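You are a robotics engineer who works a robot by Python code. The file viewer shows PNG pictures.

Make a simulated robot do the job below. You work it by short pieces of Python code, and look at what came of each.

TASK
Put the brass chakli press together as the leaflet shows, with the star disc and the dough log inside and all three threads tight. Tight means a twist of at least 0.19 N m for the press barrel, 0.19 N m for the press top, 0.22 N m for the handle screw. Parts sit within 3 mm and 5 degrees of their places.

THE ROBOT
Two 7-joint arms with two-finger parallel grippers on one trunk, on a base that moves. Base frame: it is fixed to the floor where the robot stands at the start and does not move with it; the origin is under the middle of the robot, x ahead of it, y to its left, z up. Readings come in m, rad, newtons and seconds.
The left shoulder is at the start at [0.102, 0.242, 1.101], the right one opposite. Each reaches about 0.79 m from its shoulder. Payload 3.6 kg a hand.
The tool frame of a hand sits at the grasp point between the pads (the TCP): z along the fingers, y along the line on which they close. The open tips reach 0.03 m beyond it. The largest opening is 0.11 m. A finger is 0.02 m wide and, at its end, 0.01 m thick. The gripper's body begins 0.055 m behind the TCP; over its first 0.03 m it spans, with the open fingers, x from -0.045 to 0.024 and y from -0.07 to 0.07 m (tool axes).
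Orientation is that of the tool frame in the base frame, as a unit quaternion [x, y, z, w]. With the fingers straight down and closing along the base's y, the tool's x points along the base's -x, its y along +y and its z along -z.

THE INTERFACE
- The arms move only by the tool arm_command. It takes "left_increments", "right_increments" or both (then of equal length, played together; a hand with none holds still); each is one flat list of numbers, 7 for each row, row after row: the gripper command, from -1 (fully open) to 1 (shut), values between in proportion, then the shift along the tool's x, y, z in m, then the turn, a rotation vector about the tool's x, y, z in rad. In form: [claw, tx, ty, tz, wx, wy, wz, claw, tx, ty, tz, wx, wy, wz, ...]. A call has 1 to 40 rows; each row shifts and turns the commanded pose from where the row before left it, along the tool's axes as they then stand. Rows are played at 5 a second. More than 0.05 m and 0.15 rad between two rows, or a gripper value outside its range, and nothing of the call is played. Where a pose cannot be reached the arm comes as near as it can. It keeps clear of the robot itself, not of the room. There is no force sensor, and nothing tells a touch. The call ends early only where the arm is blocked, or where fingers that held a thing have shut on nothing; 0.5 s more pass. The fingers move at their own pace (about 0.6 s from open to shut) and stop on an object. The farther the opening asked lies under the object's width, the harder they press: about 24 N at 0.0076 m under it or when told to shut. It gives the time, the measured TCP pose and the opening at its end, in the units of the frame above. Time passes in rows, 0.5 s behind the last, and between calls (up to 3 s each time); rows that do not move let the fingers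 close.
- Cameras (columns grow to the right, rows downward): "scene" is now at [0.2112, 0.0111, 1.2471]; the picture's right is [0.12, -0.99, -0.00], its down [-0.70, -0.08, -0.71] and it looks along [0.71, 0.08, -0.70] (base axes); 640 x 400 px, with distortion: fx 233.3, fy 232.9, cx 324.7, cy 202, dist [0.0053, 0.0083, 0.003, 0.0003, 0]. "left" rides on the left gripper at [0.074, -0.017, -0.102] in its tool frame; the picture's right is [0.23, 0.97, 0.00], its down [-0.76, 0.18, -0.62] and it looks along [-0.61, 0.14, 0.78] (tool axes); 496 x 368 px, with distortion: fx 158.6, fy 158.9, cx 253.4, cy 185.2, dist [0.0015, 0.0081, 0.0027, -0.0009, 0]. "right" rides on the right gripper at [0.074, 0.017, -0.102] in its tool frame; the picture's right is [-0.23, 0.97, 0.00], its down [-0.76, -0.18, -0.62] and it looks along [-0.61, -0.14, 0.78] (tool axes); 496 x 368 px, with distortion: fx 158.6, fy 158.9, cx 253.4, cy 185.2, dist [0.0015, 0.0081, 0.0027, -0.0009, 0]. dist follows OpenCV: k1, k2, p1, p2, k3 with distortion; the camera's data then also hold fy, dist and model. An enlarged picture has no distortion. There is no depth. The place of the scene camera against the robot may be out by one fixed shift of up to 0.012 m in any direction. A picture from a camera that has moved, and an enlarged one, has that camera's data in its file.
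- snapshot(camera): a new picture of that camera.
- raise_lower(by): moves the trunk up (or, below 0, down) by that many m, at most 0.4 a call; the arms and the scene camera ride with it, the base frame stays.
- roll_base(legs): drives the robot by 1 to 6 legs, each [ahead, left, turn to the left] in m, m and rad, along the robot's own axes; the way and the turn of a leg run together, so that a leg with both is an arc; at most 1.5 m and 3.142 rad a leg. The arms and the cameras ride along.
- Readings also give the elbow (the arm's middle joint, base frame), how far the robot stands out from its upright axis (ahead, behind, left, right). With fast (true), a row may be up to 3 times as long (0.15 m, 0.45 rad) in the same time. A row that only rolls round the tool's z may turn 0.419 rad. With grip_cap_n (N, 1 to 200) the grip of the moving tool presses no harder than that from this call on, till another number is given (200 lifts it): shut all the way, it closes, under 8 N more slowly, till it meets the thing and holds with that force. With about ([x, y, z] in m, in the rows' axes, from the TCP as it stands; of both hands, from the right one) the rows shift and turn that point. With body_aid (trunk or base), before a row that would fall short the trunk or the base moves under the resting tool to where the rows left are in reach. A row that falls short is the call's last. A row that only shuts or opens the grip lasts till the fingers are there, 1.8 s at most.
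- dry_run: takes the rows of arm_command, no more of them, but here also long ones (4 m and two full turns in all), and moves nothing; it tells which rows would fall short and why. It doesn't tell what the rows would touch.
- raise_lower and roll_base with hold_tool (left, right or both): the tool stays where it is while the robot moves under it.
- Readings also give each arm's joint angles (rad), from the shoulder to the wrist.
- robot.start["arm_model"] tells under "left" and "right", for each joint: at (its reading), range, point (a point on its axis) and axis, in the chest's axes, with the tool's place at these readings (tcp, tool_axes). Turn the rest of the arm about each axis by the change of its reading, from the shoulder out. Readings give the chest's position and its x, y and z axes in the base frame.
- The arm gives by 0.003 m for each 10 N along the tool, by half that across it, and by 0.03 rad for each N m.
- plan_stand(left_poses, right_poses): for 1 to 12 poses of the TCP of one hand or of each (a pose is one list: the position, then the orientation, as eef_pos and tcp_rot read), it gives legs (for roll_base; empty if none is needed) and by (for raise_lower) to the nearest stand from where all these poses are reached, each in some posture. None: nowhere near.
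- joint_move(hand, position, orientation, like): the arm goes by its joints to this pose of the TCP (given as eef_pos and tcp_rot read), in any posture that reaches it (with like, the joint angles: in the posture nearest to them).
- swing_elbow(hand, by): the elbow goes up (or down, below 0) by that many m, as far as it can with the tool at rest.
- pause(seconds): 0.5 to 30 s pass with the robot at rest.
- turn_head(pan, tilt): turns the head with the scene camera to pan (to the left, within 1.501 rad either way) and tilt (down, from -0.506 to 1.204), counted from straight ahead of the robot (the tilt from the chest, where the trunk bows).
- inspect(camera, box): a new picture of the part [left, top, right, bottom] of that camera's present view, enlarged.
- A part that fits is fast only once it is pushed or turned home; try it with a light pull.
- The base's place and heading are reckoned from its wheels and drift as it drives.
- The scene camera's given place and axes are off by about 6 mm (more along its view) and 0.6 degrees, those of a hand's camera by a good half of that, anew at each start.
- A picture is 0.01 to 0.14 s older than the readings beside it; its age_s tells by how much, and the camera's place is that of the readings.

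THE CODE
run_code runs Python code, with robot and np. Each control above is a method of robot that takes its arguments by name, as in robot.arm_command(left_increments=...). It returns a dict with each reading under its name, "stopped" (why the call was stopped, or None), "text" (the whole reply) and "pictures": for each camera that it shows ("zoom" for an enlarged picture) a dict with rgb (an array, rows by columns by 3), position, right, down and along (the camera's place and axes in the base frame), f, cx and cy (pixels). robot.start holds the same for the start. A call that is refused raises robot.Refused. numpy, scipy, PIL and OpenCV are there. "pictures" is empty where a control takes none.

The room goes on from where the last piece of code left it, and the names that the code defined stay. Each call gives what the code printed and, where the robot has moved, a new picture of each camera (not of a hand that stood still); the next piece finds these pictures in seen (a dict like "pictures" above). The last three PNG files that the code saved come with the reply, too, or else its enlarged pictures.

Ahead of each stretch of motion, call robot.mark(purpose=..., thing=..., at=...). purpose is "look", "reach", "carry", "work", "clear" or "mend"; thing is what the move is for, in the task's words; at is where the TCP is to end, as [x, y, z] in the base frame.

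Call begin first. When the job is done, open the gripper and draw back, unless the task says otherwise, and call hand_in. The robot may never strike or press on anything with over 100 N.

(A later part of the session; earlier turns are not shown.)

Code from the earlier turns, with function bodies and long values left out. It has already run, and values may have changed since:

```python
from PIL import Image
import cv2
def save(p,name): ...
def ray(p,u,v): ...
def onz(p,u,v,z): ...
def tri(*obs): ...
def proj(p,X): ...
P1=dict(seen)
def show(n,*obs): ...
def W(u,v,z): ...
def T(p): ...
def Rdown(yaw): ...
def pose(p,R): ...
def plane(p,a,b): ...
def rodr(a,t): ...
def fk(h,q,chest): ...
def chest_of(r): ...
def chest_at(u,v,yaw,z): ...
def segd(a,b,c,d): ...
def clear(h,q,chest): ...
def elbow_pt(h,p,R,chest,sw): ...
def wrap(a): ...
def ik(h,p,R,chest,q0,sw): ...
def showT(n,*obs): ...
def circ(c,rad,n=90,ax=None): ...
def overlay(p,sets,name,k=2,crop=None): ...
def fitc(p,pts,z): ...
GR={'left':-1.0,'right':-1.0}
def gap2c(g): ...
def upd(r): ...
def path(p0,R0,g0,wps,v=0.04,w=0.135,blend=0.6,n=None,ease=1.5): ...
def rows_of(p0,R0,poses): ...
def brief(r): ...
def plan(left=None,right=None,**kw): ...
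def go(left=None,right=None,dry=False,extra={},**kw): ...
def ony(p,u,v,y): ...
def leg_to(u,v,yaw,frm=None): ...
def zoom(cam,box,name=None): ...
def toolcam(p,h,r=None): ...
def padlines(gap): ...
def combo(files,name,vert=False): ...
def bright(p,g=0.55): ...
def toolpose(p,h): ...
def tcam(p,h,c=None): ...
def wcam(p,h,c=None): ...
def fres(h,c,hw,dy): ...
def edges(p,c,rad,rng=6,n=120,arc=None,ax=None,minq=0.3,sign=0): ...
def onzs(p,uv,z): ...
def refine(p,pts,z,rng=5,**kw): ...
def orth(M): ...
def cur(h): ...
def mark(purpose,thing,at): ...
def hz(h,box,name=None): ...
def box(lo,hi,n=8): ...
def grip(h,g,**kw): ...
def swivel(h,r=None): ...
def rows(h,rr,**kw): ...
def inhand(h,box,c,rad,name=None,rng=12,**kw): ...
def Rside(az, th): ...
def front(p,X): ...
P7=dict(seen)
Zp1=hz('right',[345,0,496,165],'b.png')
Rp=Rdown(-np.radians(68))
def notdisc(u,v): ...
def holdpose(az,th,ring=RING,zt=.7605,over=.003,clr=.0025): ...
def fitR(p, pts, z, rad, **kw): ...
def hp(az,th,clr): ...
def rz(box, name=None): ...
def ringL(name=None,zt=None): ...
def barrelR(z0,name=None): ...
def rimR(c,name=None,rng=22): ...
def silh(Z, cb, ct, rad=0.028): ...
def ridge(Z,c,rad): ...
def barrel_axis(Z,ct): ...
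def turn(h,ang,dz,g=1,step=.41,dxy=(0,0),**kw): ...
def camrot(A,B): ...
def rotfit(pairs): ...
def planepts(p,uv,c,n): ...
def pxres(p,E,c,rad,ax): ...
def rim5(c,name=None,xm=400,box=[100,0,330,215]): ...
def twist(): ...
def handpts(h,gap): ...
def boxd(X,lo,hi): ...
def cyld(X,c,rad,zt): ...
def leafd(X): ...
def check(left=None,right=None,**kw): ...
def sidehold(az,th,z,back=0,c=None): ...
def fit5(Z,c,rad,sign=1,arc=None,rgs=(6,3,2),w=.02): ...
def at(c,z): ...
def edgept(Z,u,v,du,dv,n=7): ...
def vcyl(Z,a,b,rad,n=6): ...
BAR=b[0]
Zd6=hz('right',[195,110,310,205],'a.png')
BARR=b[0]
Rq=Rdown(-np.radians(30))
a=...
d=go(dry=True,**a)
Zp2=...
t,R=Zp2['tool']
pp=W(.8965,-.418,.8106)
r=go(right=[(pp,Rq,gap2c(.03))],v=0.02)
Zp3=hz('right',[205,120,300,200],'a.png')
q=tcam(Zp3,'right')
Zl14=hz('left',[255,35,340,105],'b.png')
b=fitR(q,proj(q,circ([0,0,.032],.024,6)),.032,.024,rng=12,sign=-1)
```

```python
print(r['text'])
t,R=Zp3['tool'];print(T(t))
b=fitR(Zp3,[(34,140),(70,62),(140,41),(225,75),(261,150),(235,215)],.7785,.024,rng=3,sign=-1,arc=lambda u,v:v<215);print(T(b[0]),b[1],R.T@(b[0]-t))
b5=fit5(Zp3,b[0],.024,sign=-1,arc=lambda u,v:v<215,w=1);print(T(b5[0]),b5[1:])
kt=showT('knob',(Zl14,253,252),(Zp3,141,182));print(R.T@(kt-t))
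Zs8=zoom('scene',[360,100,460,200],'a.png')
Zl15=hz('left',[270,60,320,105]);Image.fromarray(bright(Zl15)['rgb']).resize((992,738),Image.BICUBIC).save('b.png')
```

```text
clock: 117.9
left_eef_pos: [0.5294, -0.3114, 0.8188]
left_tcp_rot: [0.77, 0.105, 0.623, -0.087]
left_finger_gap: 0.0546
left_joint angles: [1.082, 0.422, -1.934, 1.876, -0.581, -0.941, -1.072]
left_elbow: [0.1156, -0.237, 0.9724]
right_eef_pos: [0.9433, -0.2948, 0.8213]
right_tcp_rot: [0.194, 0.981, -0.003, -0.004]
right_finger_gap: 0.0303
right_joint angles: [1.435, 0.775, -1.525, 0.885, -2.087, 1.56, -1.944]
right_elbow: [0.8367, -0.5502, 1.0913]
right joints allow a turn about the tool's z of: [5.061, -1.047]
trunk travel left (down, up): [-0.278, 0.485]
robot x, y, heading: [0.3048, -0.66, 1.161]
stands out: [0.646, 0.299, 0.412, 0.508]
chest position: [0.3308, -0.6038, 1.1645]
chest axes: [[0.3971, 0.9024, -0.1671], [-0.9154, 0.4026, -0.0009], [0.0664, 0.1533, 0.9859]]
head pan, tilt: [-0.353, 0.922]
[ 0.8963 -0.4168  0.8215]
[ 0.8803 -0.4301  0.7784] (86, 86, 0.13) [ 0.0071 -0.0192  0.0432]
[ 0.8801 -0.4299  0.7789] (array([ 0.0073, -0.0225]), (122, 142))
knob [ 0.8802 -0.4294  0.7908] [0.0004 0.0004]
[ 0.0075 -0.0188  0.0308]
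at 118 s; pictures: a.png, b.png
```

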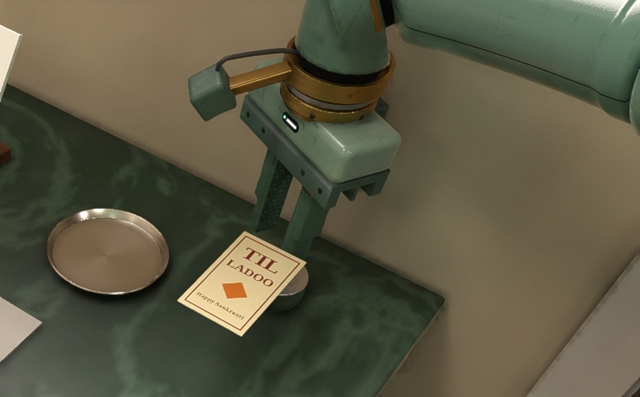

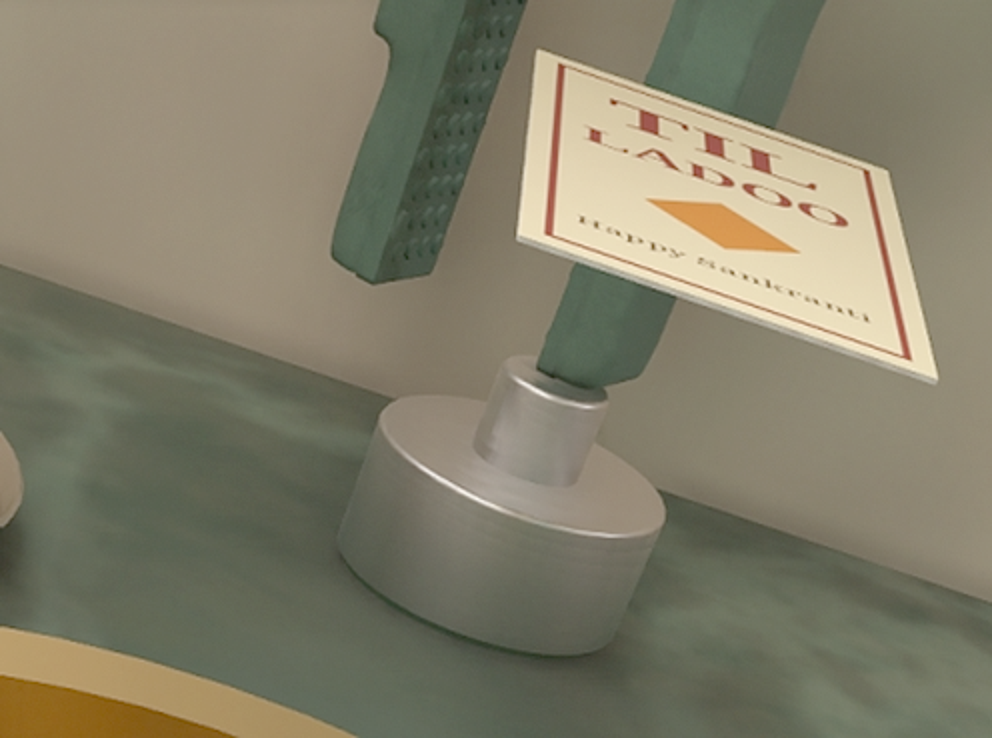

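```python
Rq=Rdown(-np.radians(22));t,R=cur('right');off=np.array([0,0,.0107])
mark('mend','piston',W(.8803,-.43,.834))
r=go(right=[(t+off+[0,0,.012],R),(W(.8803,-.43,.834)+off,Rq,gap2c(.034))],v=0.018,blend=0.35)
Zp4=hz('right',[205,110,300,190],'a.png')
Zl14=hz('left',[255,35,340,105],'b.png')
```

```text
t 119.1 stopped None base [0.3048, -0.6599, 1.161] chest [0.3323, -0.6026, 1.1643]
left uvz [ 0.4836 -0.3787  0.8188] z [ 0.9682  0.1366 -0.2094] x [0.208  0.0246 0.9778] gap 0.0546 
   q [1.082, 0.426, -1.934, 1.883, -0.581, -0.944, -1.072] elbow [ 0.0828 -0.2511  0.9704]
right uvz [ 0.8802 -0.4274  0.835 ] z [ 0.0117  0.0051 -0.9999] x [-0.9251  0.3796 -0.0089] gap 0.0331 
   q [1.457, 0.888, -1.545, 1.122, -2.117, 1.56, -1.946] elbow [ 0.7649 -0.6862  1.0986]
at 119 s; pictures: scene, right, a.png, b.png
```

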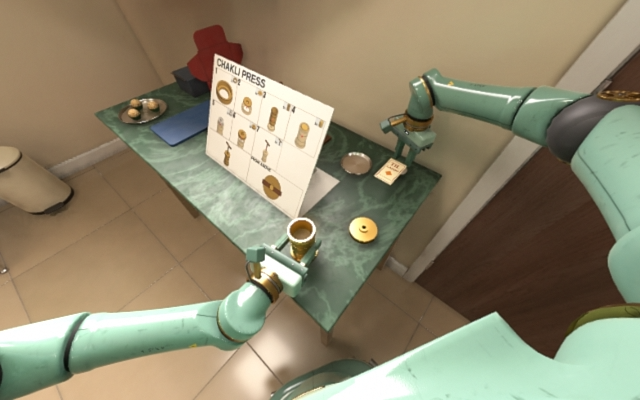

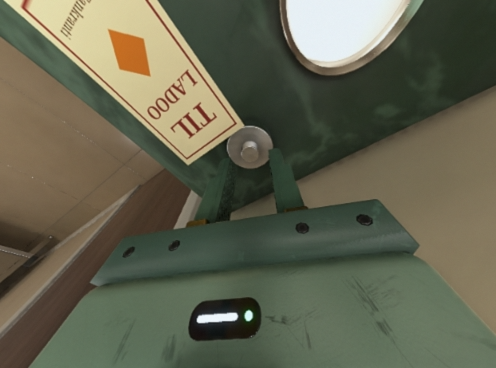

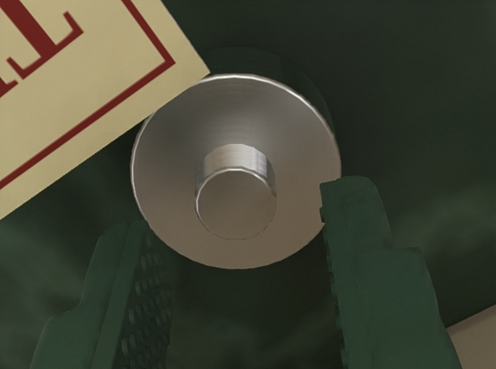

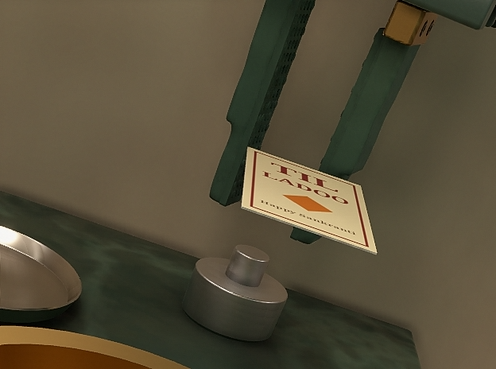

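```python
t,R=Zp4['tool']
b=fitR(Zp4,[(131,170),(240,73),(341,165),(237,269)],.7785,.024,rng=3,sign=-1);print(T(b[0]),b[1],R.T@(b[0]-t))
pp=b[0]+[0,0,.032]
mark('reach','piston',pp)
r=go(right=[(pp+[0,0,.015],Rq),(pp,Rq)],v=0.008)
Zp3=hz('right',[205,120,300,200],'a.png');q=tcam(Zp3,'right')
Zl14=hz('left',[255,35,340,105],'b.png')
b=fitR(q,proj(q,circ([0,0,.032],.024,6)),.032,.024,rng=12,sign=-1);print('piston in tool',b)
```

```text
[ 0.8795 -0.4284  0.7786] (99, 99, 0.1) [ 0.0009 -0.0016  0.0568]
t 120.7 stopped None base [0.3048, -0.6599, 1.161] chest [0.3323, -0.6026, 1.1644]
left uvz [ 0.4836 -0.3787  0.8188] z [ 0.9679  0.1408 -0.2083] x [0.2066 0.0265 0.9781] gap 0.0546 
   q [1.082, 0.426, -1.934, 1.883, -0.581, -0.944, -1.072] elbow [ 0.0828 -0.2511  0.9704]
right uvz [ 0.8797 -0.4282  0.8103] z [ 0.0039 -0.001  -1.    ] x [-0.9289  0.3703 -0.004 ] gap 0.0331 
   q [1.408, 0.852, -1.541, 1.056, -2.098, 1.511, -1.963] elbow [ 0.7619 -0.6789  1.0873]
piston in tool (array([-0.0001, -0.0014,  0.0318]), (59, 60, 0.09))
at 121 s; pictures: scene, right, a.png, b.png
```

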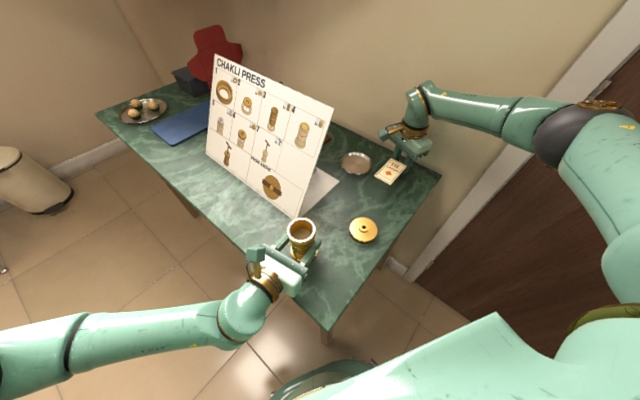

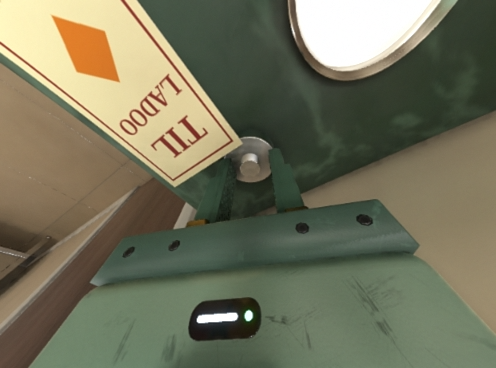

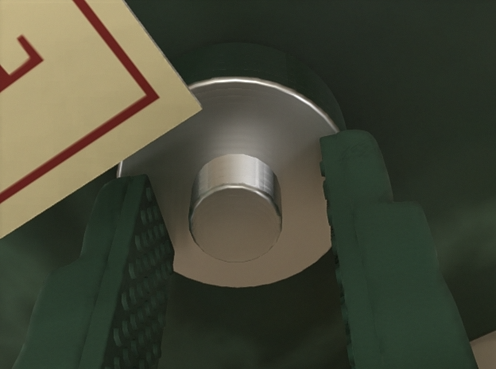

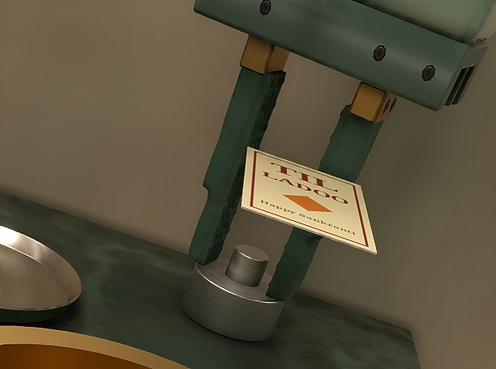

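```python
r=grip('right',1.0,grip_cap_n=16)
if 0.013<r['right_finger_gap']<0.02:
    tg=at(BARR,.9245)
    mark('carry','piston',tg)
    a=dict(right=[(W(.884,-.429,.85),Rq),(W(.882,-.43,.925),Rq),(W(.68,-.425,.945),Rdown(-np.radians(45))),(at(BARR,.94),Rp),(tg,Rp)])
    check(v=.035,**a)
    r=go(v=.035,**a)
    Zp5=hz('right',[200,105,305,195],'a.png')
    Zl16=hz('left',[205,20,365,165],'b.png')
```

```text
grip right 0.0172 None
right {'leaf': (0.034, 7), 'table': (0.031, 0), 'card': (0.011, 0), 'barrel': (0.027, 16), 'top': (0.128, 11), 'wall': (0.042, 1)}
hands [0.285 0.298 0.314 0.327 0.316 0.294 0.262 0.231 0.201 0.172 0.145 0.12
 0.101 0.091 0.071 0.056 0.046]
t 126.2 stopped None base [0.3049, -0.6599, 1.161] chest [0.333, -0.6035, 1.1662]
left uvz [ 0.4837 -0.3786  0.8188] z [ 0.9683  0.1381 -0.2083] x [0.2067 0.0262 0.9781] gap 0.0546 
   q [1.079, 0.424, -1.934, 1.874, -0.59, -0.941, -1.066] elbow [ 0.0828 -0.2512  0.9742]
right uvz [ 0.4943 -0.3765  0.9243] z [-0.0012 -0.0016 -1.    ] x [-0.3769  0.9262 -0.001 ] gap 0.0172 
   q [1.45, 0.463, -1.41, 1.981, -2.51, 2.096, -0.168] elbow [ 0.7105 -0.5699  1.0836]
at 126 s; pictures: scene, right, a.png, b.png
```

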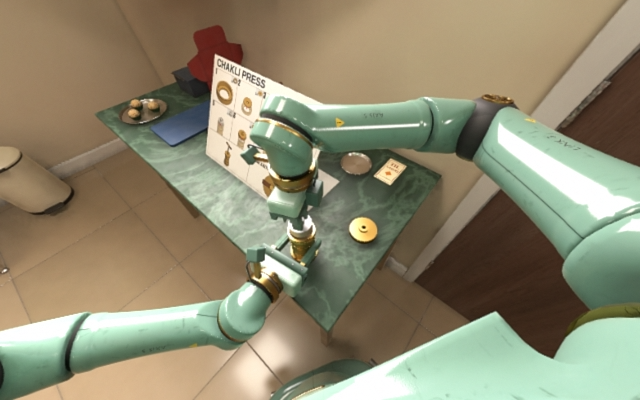

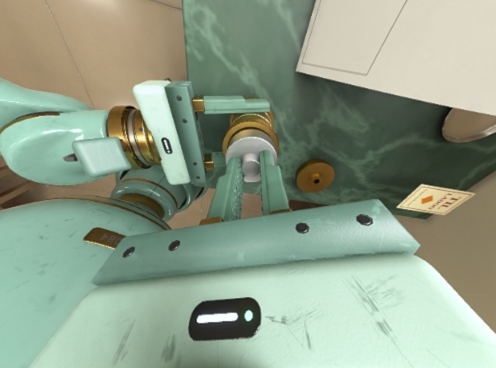

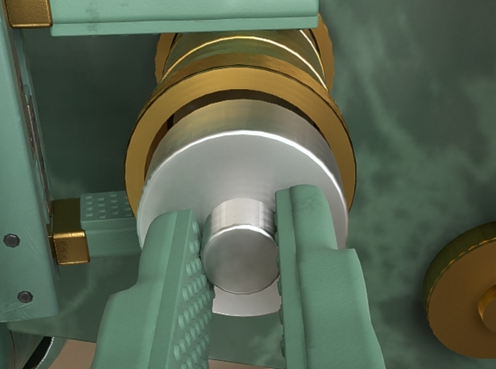

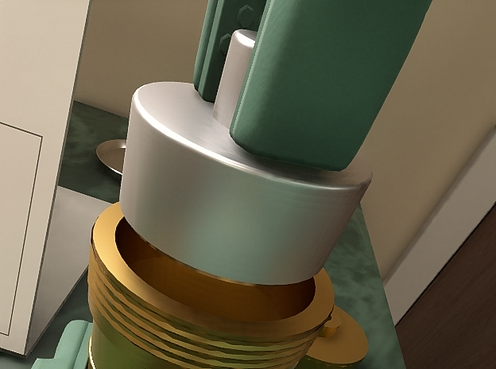

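```python
print(T(vcyl(Zl16,(120,195),(328,260),.024,4)),T(vcyl(Zl16,(131,105),(366,190),.024,4)))
b=fit5(Zl16,BAR,.025,arc=lambda u,v:v>215+max(0,(u-130))*.38);print('rim L',T(b[0]),b[1:])
t,R=Zp5['tool'];q=tcam(Zp5,'right')
b=fitR(q,[(145,175),(172,115),(238,89),(300,110),(332,155)],.058,.025,rng=3,arc=lambda u,v:v<(175 if u<240 else 135),sign=1);print('rim in tool',b)
b=fitR(q,[(138,222),(165,160),(240,130),(315,160),(346,215),(245,316)],.032,.024,rng=3,arc=lambda u,v:v<215 or 218<u<275);print('piston top',b)
b=fitR(q,[(165,135),(195,110),(240,99),(285,107),(315,130)],.05,.024,rng=3,arc=lambda u,v:v<150,sign=-1);print('piston low',b)
```

```text
[ 0.4952 -0.3761  0.875 ] [ 0.4952 -0.376   0.8901]
rim L [ 0.4959 -0.377   0.8658] (array([-0.0024, -0.0029]), (74, 75))
rim in tool (array([-0.0011, -0.0015,  0.0583]), (47, 47, 0.05))
piston top (array([-0.0002, -0.0002,  0.0318]), (65, 65, 0.11))
piston low (array([ 0.0006, -0.    ,  0.0482]), (38, 38, 0.05))
at 126 s; pictures: none, as the robot has not moved
```

```python
r=rows('right',[[1,-.0005,-.001,.004,0,0,0],[1,-.0001,-.0003,.003,0,0,0]])
Zp5=hz('right',[200,105,305,195],'a.png');q=tcam(Zp5,'right')
Zl16=hz('left',[205,20,365,165],'b.png')
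b=fitR(q,proj(q,circ([0,0,.051],.03,6)),.051,.03,rng=7,arc=lambda u,v:v<215,sign=-1);print('rim outer in tool',b)
```

```text
t 127.1 stopped None base [0.3048, -0.6599, 1.161] chest [0.333, -0.6035, 1.1662]
left uvz [ 0.4837 -0.3786  0.8188] z [ 0.9683  0.1381 -0.2083] x [0.2067 0.0262 0.9781] gap 0.0546 
   q [1.079, 0.424, -1.934, 1.876, -0.588, -0.941, -1.068] elbow [ 0.0828 -0.2512  0.9742]
right uvz [ 0.4954 -0.3792  0.9166] z [-0.0024 -0.0032 -1.    ] x [-0.3769  0.9262 -0.002 ] gap 0.0172 
   q [1.436, 0.464, -1.417, 1.984, -2.519, 2.086, -0.159] elbow [ 0.7075 -0.5706  1.0796]
rim outer in tool (array([0.0002, 0.0001, 0.0517]), (68, 68, 0.05))
at 127 s; pictures: scene, right, a.png, b.png
```

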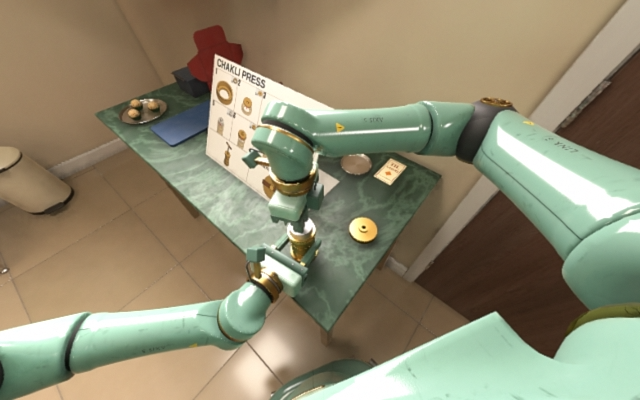

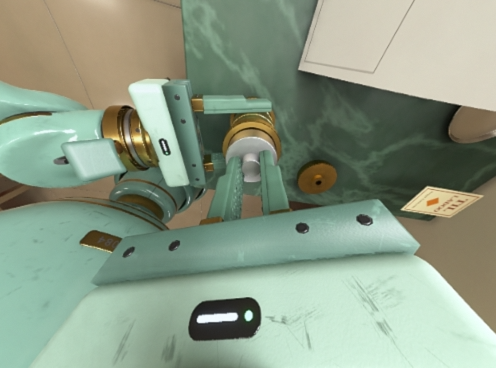

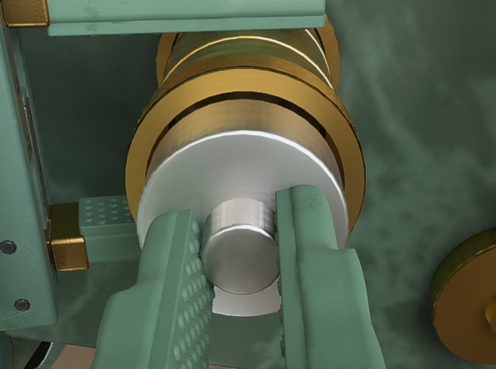

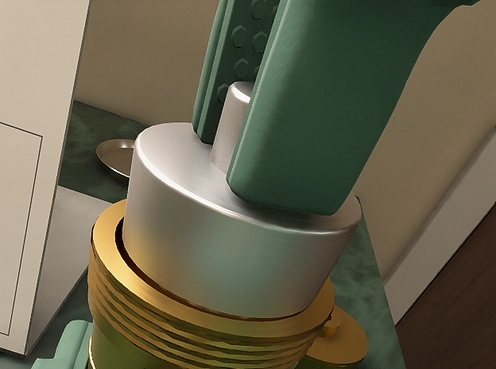

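```python
mark('carry','piston',at(BARR,.8825))
r=rows('right',[[1,.0003,.0002,.003,0,0,0],[1,0,0,.005,0,0,0],[1,0,0,.008,0,0,0],[1,0,0,.008,0,0,0],[1,0,0,.007,0,0,0],[1,0,0,.0035,0,0,0]])
Zp5=hz('right',[195,115,310,210],'a.png');q=tcam(Zp5,'right')
Zl16=hz('left',[205,20,365,165],'b.png')
```

```text
t 128.5 stopped None base [0.3048, -0.6599, 1.161] chest [0.3331, -0.6035, 1.1662]
left uvz [ 0.4837 -0.3786  0.8188] z [ 0.9683  0.1381 -0.2083] x [0.2067 0.0262 0.9781] gap 0.0546 
   q [1.079, 0.424, -1.936, 1.876, -0.588, -0.941, -1.066] elbow [ 0.0828 -0.2512  0.9742]
right uvz [ 0.4938 -0.3789  0.8836] z [ 0.  0. -1.] x [-0.3769  0.9262  0.    ] gap 0.0172 
   q [1.375, 0.464, -1.454, 1.958, -2.562, 2.018, -0.143] elbow [ 0.7056 -0.5759  1.0629]
at 128 s; pictures: scene, right, a.png, b.png
```

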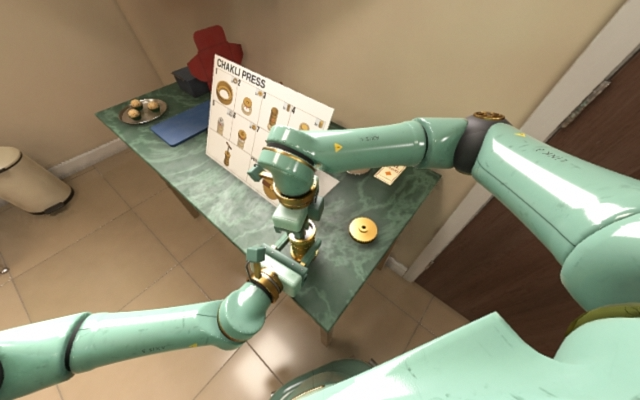

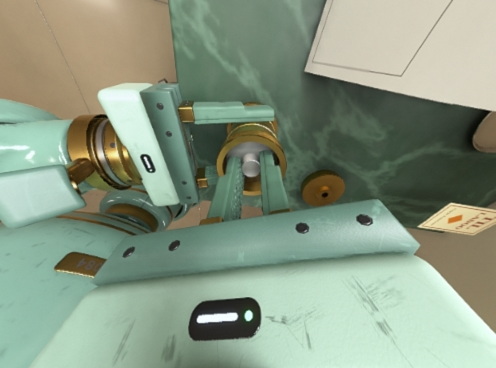

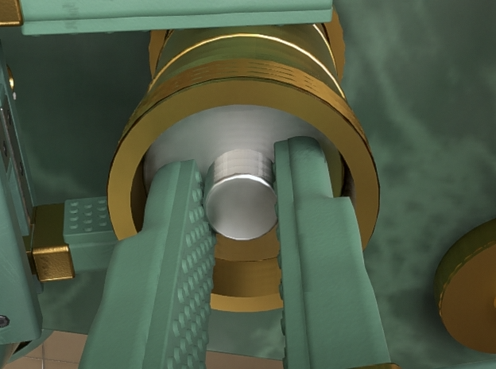

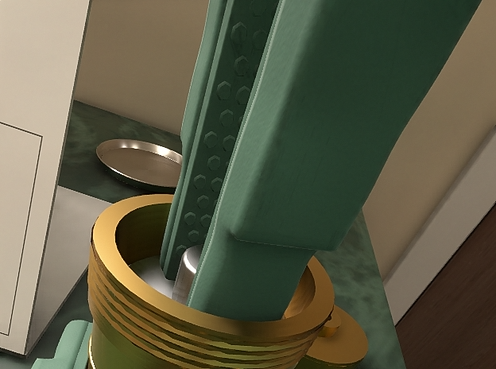

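```python
mark('clear','piston',at(BARR,.92))
r=grip('right',gap2c(.0215))
Rtp=Rdown(np.radians(25));t,R=cur('right')
a=dict(right=[(at(t,.92),R),(W(.56,-.425,.925),Rdown(np.radians(-15)),gap2c(.06)),(W(.631,-.46,.86),Rtp,gap2c(.092))])
check(blend=.3,**a);d=go(dry=True,blend=.3,**a)
Zp6=hz('right',[195,115,310,210],'a.png')
if 'every row' in d['text']:
    mark('reach','press top',W(.631,-.46,.86));r=go(blend=.3,**a)
    Zt2=hz('right',[200,90,305,180],'b.png')
    Zl17=hz('left',[210,80,335,180],'c.png')
```

```text
grip right 0.0213 None
right {'leaf': (0.076, 11), 'table': (0.07, 14), 'card': (0.078, 14), 'barrel': (0.0, 0), 'top': (0.046, 14), 'wall': (0.294, 14)}
hands [0.02  0.041 0.047 0.06  0.062 0.065 0.069 0.077 0.081 0.077 0.074 0.074
 0.074 0.076 0.078]
15 rows every row is in reach
t 132.7 stopped None base [0.3048, -0.6599, 1.161] chest [0.3328, -0.6019, 1.1641]
left uvz [ 0.4837 -0.3786  0.8188] z [ 0.9683  0.1381 -0.2083] x [0.2067 0.0262 0.9781] gap 0.0546 
   q [1.082, 0.424, -1.934, 1.878, -0.585, -0.942, -1.07] elbow [ 0.0828 -0.2512  0.9742]
right uvz [ 0.6313 -0.4594  0.8582] z [-0.0036 -0.0026 -1.    ] x [-0.9042 -0.4271  0.0044] gap 0.093 
   q [1.555, 0.948, -1.74, 2.082, -2.3, 1.609, -1.866] elbow [ 0.7719 -0.7025  1.1198]
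at 133 s; pictures: scene, right, a.png, b.png, c.png
```

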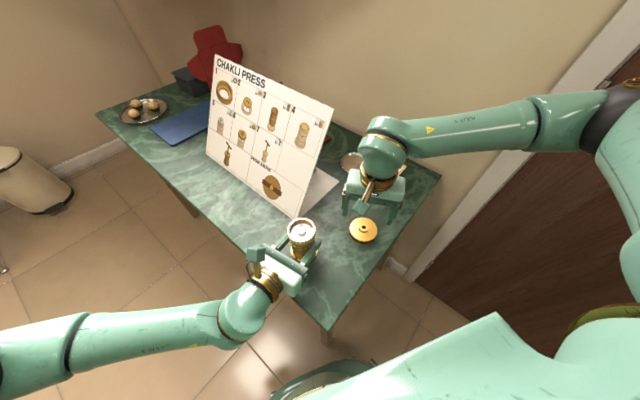

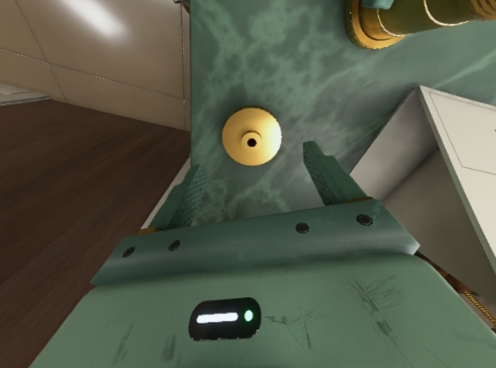

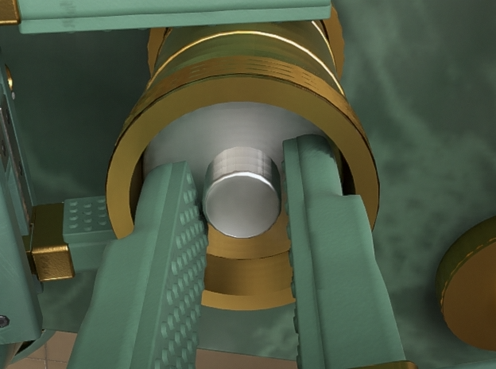

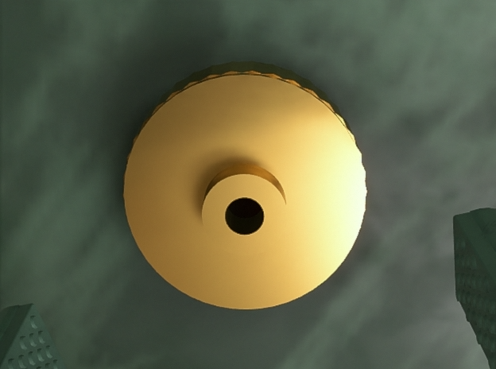

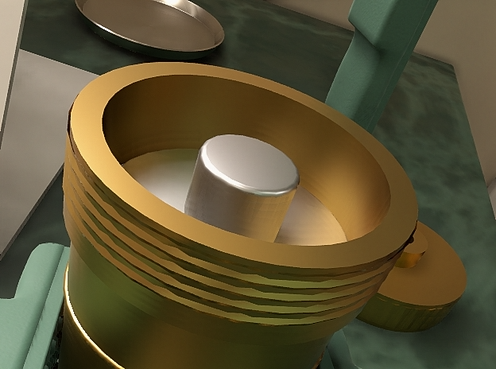

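```python
b=fit5(Zl17,BAR,.025,rgs=(10,4,2));print('rim',T(b[0]),b[1:])
b=fitR(Zl17,[(200,150),(230,135),(280,150),(299,180),(270,198),(220,178)],.861,.0086,rng=3);print('knob',T(b[0]),b[1])
t,R=Zt2['tool']
for z in (.774,.776,.778):
    b=refine(Zt2,[(124,192),(245,74),(366,192),(245,310)],z,rng=3,sign=-1);print(T(b[0]),b[1],b[3],R.T@(b[0]-t))
for z in (.782,.784,.786):
    b=refine(Zt2,[(225,216),(244,197),(264,216),(244,235)],z,rng=3,sign=1);print('hole',T(b[0]),b[1],b[3])
b=refine(Zt2,[(124,192),(245,74),(366,192),(245,310)],.7755,rng=3,sign=-1);RT=b[1]
pt=at(b[0],.7932)
mark('reach','press top',pt)
r=go(right=[(pt+[0,0,.025],Rtp),(pt,Rtp,gap2c(.088))],v=0.016)
Zt3=hz('right',[190,110,315,210],'a.png');q=tcam(Zt3,'right')
b=fitR(q,proj(q,circ([0,0,.0177],RT,6)),.0177,RT,rng=12,sign=-1);print('top in tool',b)
```

```text
rim [ 0.4961 -0.3769  0.8661] (array([-0.0025, -0.0007]), (122, 122))
knob [ 0.4924 -0.3775  0.8656] (102, 106, 0.17)
[ 0.632 -0.459  0.774] 0.035228526789474336 (106, 110, 0.09) [-0.0008 -0.0003  0.0842]
[ 0.6311 -0.4592  0.776 ] 0.03484364205451303 (107, 110, 0.1) [-0.     -0.0001  0.0822]
[ 0.6303 -0.4593  0.778 ] 0.034457480150736186 (107, 110, 0.1) [0.0008 0.0002 0.0802]
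hole [ 0.6319 -0.4591  0.782 ] 0.005483603019376295 (120, 120, 0.05)
hole [ 0.6311 -0.4593  0.784 ] 0.005420922588872324 (120, 120, 0.05)
hole [ 0.6303 -0.4594  0.786 ] 0.005358241565554424 (120, 120, 0.05)
t 134.5 stopped None base [0.3048, -0.6599, 1.161] chest [0.3328, -0.6019, 1.1641]
left uvz [ 0.4837 -0.3786  0.8188] z [ 0.9685  0.1368 -0.2081] x [0.2067 0.0247 0.9781] gap 0.0546 
   q [1.08, 0.424, -1.934, 1.878, -0.585, -0.942, -1.07] elbow [ 0.0828 -0.2512  0.9742]
right uvz [ 0.6311 -0.4575  0.7948] z [ 0.0003 -0.002  -1.    ] x [-0.905  -0.4253  0.0006] gap 0.0871 
   q [1.421, 0.894, -1.778, 1.977, -2.379, 1.478, -1.815] elbow [ 0.7621 -0.6933  1.0879]
top in tool (array([-0.0002, -0.0013,  0.0194]), (110, 113, 0.09))
at 135 s; pictures: scene, right, a.png
```

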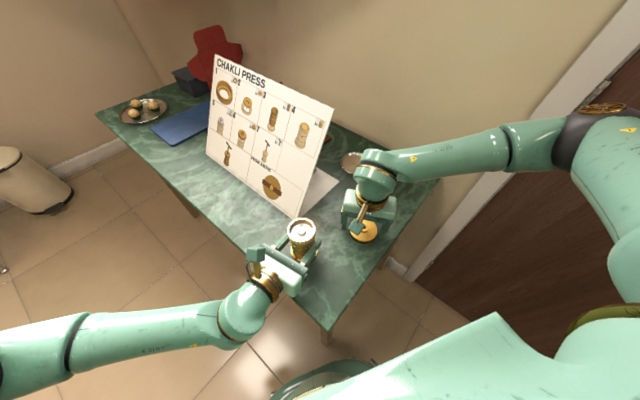

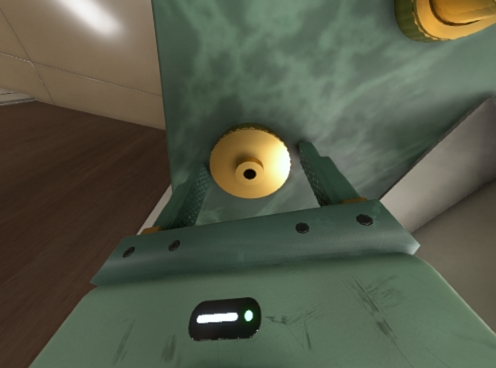

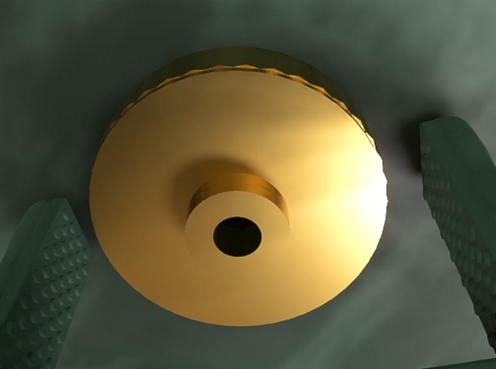

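```python
g=GR['right']
r=rows('right',[[gap2c(.08),0,-.001,.0015,0,0,0],[1,0,0,0,0,0,0]],grip_cap_n=16)
Zt3=hz('right',[190,110,315,210]);q=tcam(Zt3,'right')
b=fitR(q,proj(q,circ([0,0,.0177],RT,6)),.0177,RT,rng=12,sign=-1);print('top in tool',b)
Rts=Rdown(np.radians(75))
a=dict(right=[(W(.625,-.456,.86),Rtp),(W(.585,-.43,.92),Rdown(np.radians(42))),(at(BARR,.922),Rts),(at(BARR,.908),Rts)])
check(v=.03,**a);d=go(dry=True,v=.03,**a)
if 'every row' in d['text'] and r['right_finger_gap']>0.06:
    mark('carry','press top',at(BARR,.908));r=go(v=.03,**a)
    Zt4=hz('right',[190,95,315,210],'a.png')
    Zl18=hz('left',[195,20,385,175],'b.png')
```

```text
t 136.2 stopped None base [0.3048, -0.6599, 1.161] chest [0.333, -0.6019, 1.1641]
left uvz [ 0.4837 -0.3786  0.8188] z [ 0.9685  0.1368 -0.2081] x [0.2067 0.0247 0.9781] gap 0.0546 
   q [1.08, 0.426, -1.934, 1.88, -0.585, -0.942, -1.07] elbow [ 0.0815 -0.2513  0.9715]
right uvz [ 0.6312 -0.4591  0.7924] z [ 0.  0. -1.] x [-0.9042 -0.4271 -0.    ] gap 0.0696 
   q [1.415, 0.899, -1.778, 1.979, -2.382, 1.471, -1.815] elbow [ 0.7665 -0.6953  1.0847]
top in tool (array([ 0.0001, -0.0002,  0.0175]), (105, 108, 0.08))
right {'leaf': (0.08, 2), 'table': (0.011, 0), 'card': (0.058, 0), 'barrel': (0.011, 11), 'top': (0.0, 0), 'wall': (0.295, 0)}
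hands [0.069 0.075 0.076 0.067 0.063 0.069 0.068 0.064 0.06  0.045 0.032 0.029]
12 rows every row is in reach
t 139.1 stopped None base [0.3049, -0.6599, 1.161] chest [0.3329, -0.6018, 1.1641]
left uvz [ 0.4838 -0.3785  0.8187] z [ 0.9683  0.1381 -0.2083] x [0.2067 0.0262 0.9781] gap 0.0546 
   q [1.08, 0.424, -1.934, 1.878, -0.588, -0.942, -1.068] elbow [ 0.0815 -0.2513  0.9715]
right uvz [ 0.4968 -0.3771  0.9084] z [ 0.0039  0.005  -1.    ] x [-0.2639 -0.9645 -0.0058] gap 0.0696 
   q [1.731, 0.459, -1.766, 1.981, -2.166, 1.667, -2.395] elbow [ 0.7141 -0.5567  1.154 ]
at 139 s; pictures: scene, right, a.png, b.png
```

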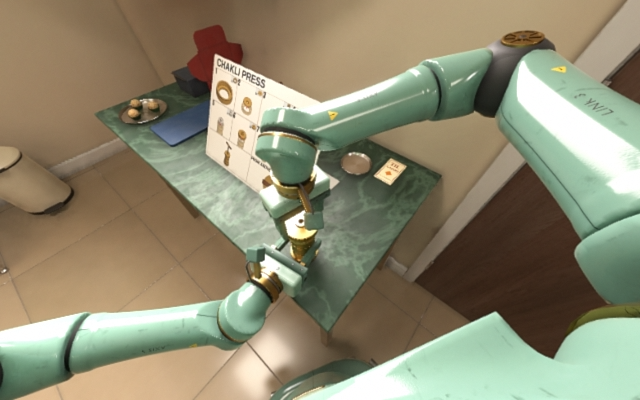

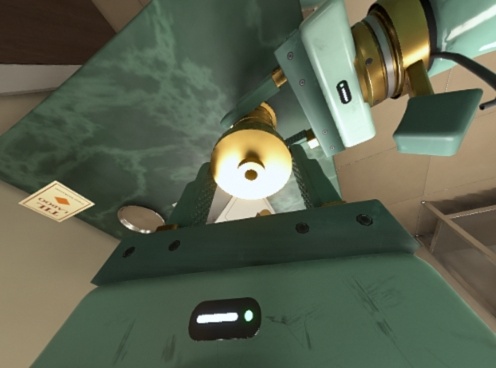

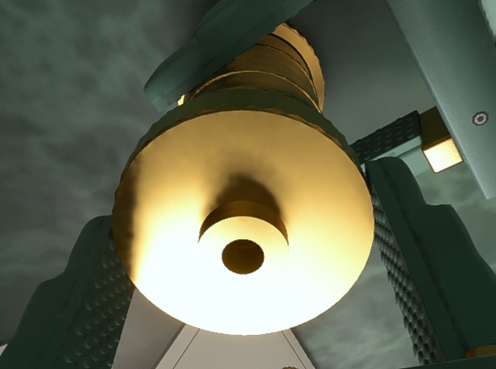

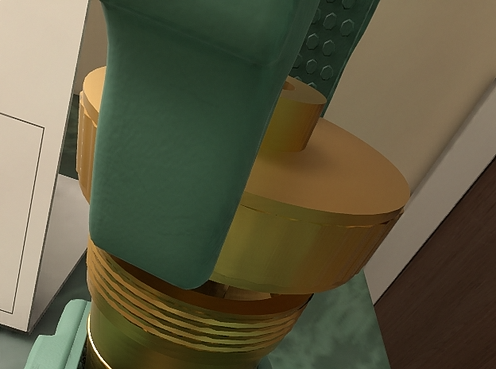

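```python
ZL=Zl17
def lz(box,name=None):
    z=zoom('left',box,name)
    for k in ('position','right','down','along'): z[k]=ZL[k]
    return z
BAR=W(.4961,-.3769,.8661)
Z=lz([195,20,385,175])
print('silh',T(vcyl(Z,(78,150),(385,240),.0355,5)),'collar',T(vcyl(Z,(87,280),(291,330),.03,4)))
c0=fitc(Z,[(84,82),(92,105),(250,195),(330,212),(390,212),(410,192),(380,153),(330,122)],.889);print(T(c0[0]),c0[1])
c0=Z['position']+(c0[0]-Z['position'])*RT/c0[1]
b=fit5(Z,c0,RT,sign=0,arc=lambda u,v:u<98 or (u>325) or (u>255 and v>180),rgs=(4,3,2),w=.01);print('top face',T(b[0]),b[1:]);ct=b[0]
overlay(bright(Z),[circ(ct,RT),circ(ct-[0,0,.015],RT),circ(BAR,.03),circ(BAR-[0,0,.012],.03),circ(ct+[0,0,.008],.012)],'a.png',k=3,crop=[50,40,440,369])
t,R=Zt4['tool'];q=tcam(Zt4,'right')
b=fitR(q,proj(q,circ([0,0,.0177],RT,6)),.0177,RT,rng=6,sign=-1);print('top in tool',b)
print('BARR in tool',R.T@(BARR-t))
b=refine(Zt4,[(192,97),(215,77),(250,70),(290,83),(310,103)],.8325,rng=3,arc=lambda u,v:v<98,sign=-1);print('bead',T(b[0]),b[1],b[3],R.T@(b[0]-t))
```

```text
silh [ 0.4971 -0.3781  0.8819] collar [ 0.496  -0.3772  0.8511]
[ 0.5067 -0.3789  0.889 ] 0.03848707569749482
top face [ 0.4973 -0.3781  0.8913] (array([-0.0027, -0.0055]), (101, 104))
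top in tool (array([ 0.0002, -0.0002,  0.0174]), (101, 101, 0.09))
BARR in tool [0.0007 0.0009 0.0432]
bead [ 0.4953 -0.3763  0.8325] 0.028045926971161997 (30, 30, 0.1) [-0.0003  0.0015  0.0759]
at 139 s; pictures: a.png
```

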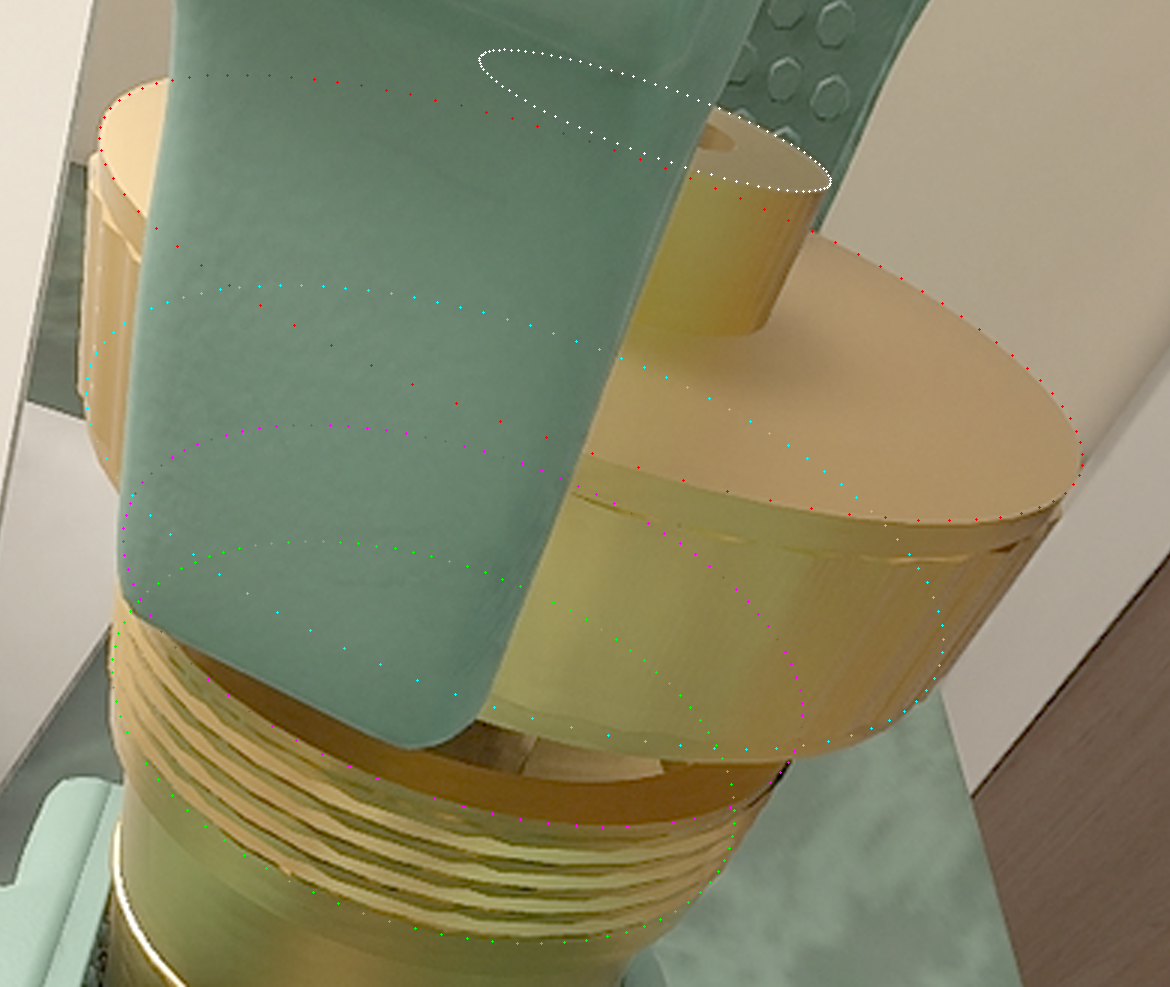

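```python
def topL(c,name=None,rgs=(9,4,2)):
    Z=lz([195,40,375,190]);t,R=cur('right')
    fing=[cv2.convexHull(proj(Z,t+box([-.012,min(k*.034,k*.054),-.03],[.012,max(k*.034,k*.054),.031],2)@R.T).astype(np.float32)) for k in (-1,1) if (R[:,1]*k)@(Z['position']-t)>0]
    arc=lambda u,v: all(cv2.pointPolygonTest(f,(float(u),float(v)),True)<-2 for f in fing)
    best=None
    for dz in (0,.001,-.001,.002):
        b=fit5(Z,c+[0,0,dz],RT,sign=0,arc=arc,rgs=rgs,w=.01)
        if best is None or b[2][0]>best[2][0]: best=b
    b=best;print('top face',T(b[0]),b[1:])
    if name: overlay(bright(Z),[circ(b[0],RT,90,np.r_[b[1],1])],name,k=2)
    return b[0]
r=rows('right',[[1,-.0005,.0011,.0045,0,0,0],[1,-.0002,.0004,.003,0,0,0]])
ct=topL(W(.4961,-.377,.8838),'a.png')
```

```text
t 139.7 stopped None base [0.3048, -0.6599, 1.161] chest [0.3329, -0.6018, 1.1641]
left uvz [ 0.4838 -0.3785  0.8187] z [ 0.9683  0.1381 -0.2083] x [0.2067 0.0262 0.9781] gap 0.0546 
   q [1.08, 0.424, -1.934, 1.878, -0.588, -0.942, -1.068] elbow [ 0.0815 -0.2513  0.9715]
right uvz [ 0.4948 -0.377   0.9016] z [ 0.0033  0.0022 -1.    ] x [-0.2666 -0.9638 -0.003 ] gap 0.0696 
   q [1.716, 0.454, -1.775, 1.972, -2.176, 1.655, -2.384] elbow [ 0.7103 -0.5609  1.148 ]
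top face [ 0.4947 -0.3774  0.8842] (array([ 0.0003, -0.0041]), (73, 78))
at 140 s; pictures: scene, right, a.png
```

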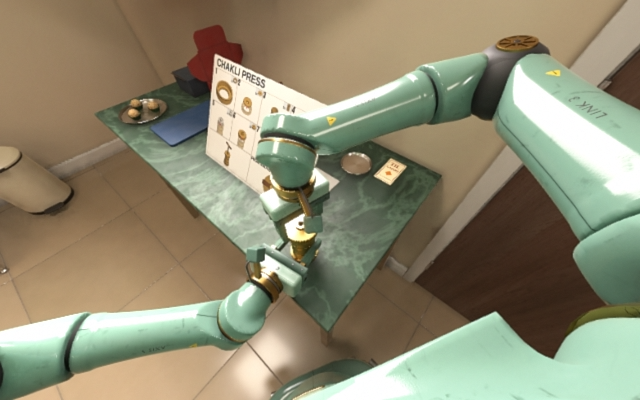

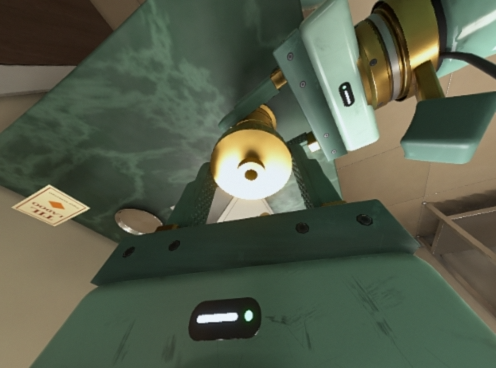

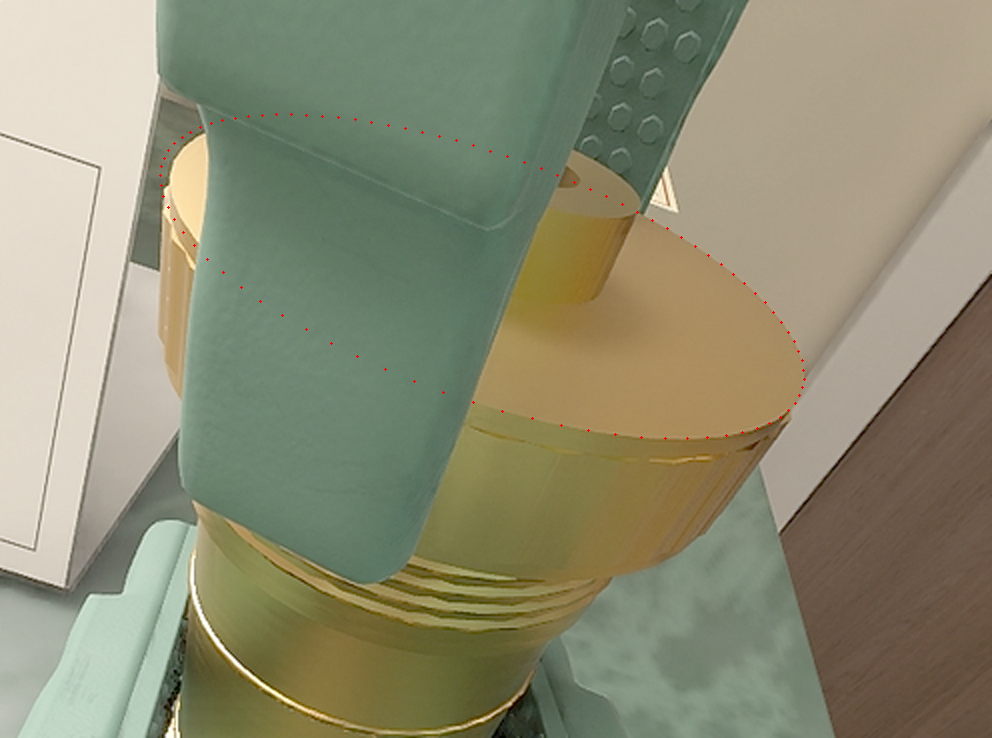

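```python
Z=lz([195,40,375,190])
print('silh',T(vcyl(Z,(80,140),(375,240),.0355,5)))
b=fit5(Z,W(.4958,-.3773,.884),RT,sign=0,arc=lambda u,v:u<100 or u>325 or (u>243 and v>180),rgs=(3,2),w=.01);print('top face',T(b[0]),b[1:])
Zt4=hz('right',[190,95,315,210]);t,R=Zt4['tool']
b=refine(Zt4,proj(Zt4,circ(W(.4953,-.3763,.8325),.028,6)),.8325,rng=5,arc=lambda u,v:v<94,sign=-1);print('bead',T(b[0]),b[1],b[3],R.T@(b[0]-t))
```

```text
silh [ 0.4959 -0.378   0.8745]
top face [ 0.4959 -0.3779  0.8837] (array([-0.0029, -0.0036]), (77, 80))
bead [ 0.4957 -0.3753  0.8325] 0.02851171260505311 (22, 22, 0.05) [-0.0013 -0.      0.0691]
at 140 s; pictures: 366_zoom.png, 367_zoom.png
```

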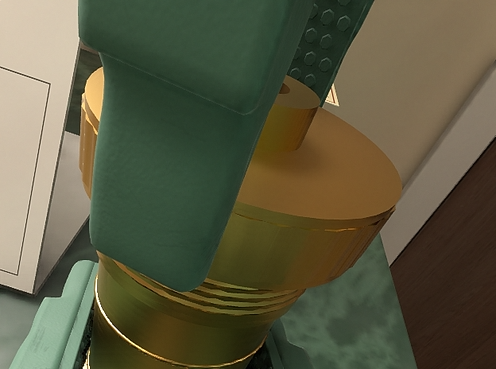

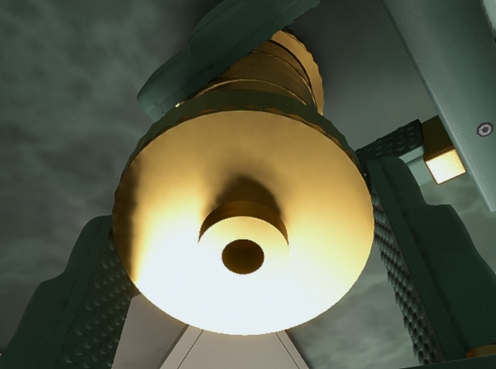

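```python
rr=[[1,-.001,.0001,.001,0,0,0],[1,0,0,.002,0,0,0],[1,0,0,.0015,0,0,0]]+turn('right',5.2,.002)
d=robot.dry_run(right_increments=[float(a) for x in rr for a in x]);print(d['text'])
mark('work','press top',at(BARR,.896))
REFL=zoom('left',[20,0,215,160])
r=rows('right',rr[:3])
Z=lz([195,40,375,190]);b=fit5(Z,W(.4961,-.377,.8808),RT,sign=0,arc=lambda u,v:u<100 or u>325 or (u>243 and v>195),rgs=(6,3,2),w=.01);print('top face',T(b[0]),b[1:])
overlay(bright(Z),[circ(b[0],RT)],'a.png')
r=rows('right',rr[3:])
ct=topL(W(.4961,-.377,.8785),'b.png',rgs=(6,3,2))
Zt4=hz('right',[190,95,315,210],'c.png');q=tcam(Zt4,'right')
b=fitR(q,proj(q,circ([0,0,.0177],RT,6)),.0177,RT,rng=6,sign=-1);print('top in tool',b)
```

```text
every row is in reach
t 140.6 stopped None base [0.3048, -0.6599, 1.161] chest [0.3323, -0.6028, 1.1654]
left uvz [ 0.4838 -0.3785  0.8187] z [ 0.9683  0.1381 -0.2083] x [0.2067 0.0262 0.9781] gap 0.0546 
   q [1.082, 0.426, -1.934, 1.881, -0.583, -0.944, -1.072] elbow [ 0.0815 -0.2513  0.9715]
right uvz [ 0.4938 -0.3751  0.8959] z [ 0.0039  0.005  -1.    ] x [-0.2666 -0.9638 -0.0058] gap 0.0696 
   q [1.696, 0.452, -1.765, 1.967, -2.197, 1.665, -2.393] elbow [ 0.7143 -0.5571  1.1399]
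top face [ 0.4949 -0.3771  0.881 ] (array([0.0187, 0.0044]), (28, 50))
t 143.8 stopped None base [0.3048, -0.6599, 1.161] chest [0.3316, -0.6028, 1.1653]
left uvz [ 0.4848 -0.3778  0.8173] z [ 0.9681  0.1393 -0.2085] x [0.2066 0.0278 0.978 ] gap 0.0546 
   q [1.08, 0.424, -1.934, 1.874, -0.588, -0.939, -1.066] elbow [ 0.0835 -0.25    0.9729]
right uvz [ 0.4952 -0.3764  0.8931] z [ 0.0019 -0.0053 -1.    ] x [ 0.7298 -0.6836  0.005 ] gap 0.0693 
   q [1.354, 0.452, -1.396, 1.955, -2.609, 2.105, 2.51] elbow [ 0.7021 -0.5748  1.0572]
top face [ 0.4947 -0.377   0.877 ] (array([-0.0251, -0.0008]), (70, 85))
top in tool (array([-0.001 , -0.0002,  0.0176]), (92, 97, 0.12))
at 144 s; pictures: scene, right, a.png, b.png, c.png
```

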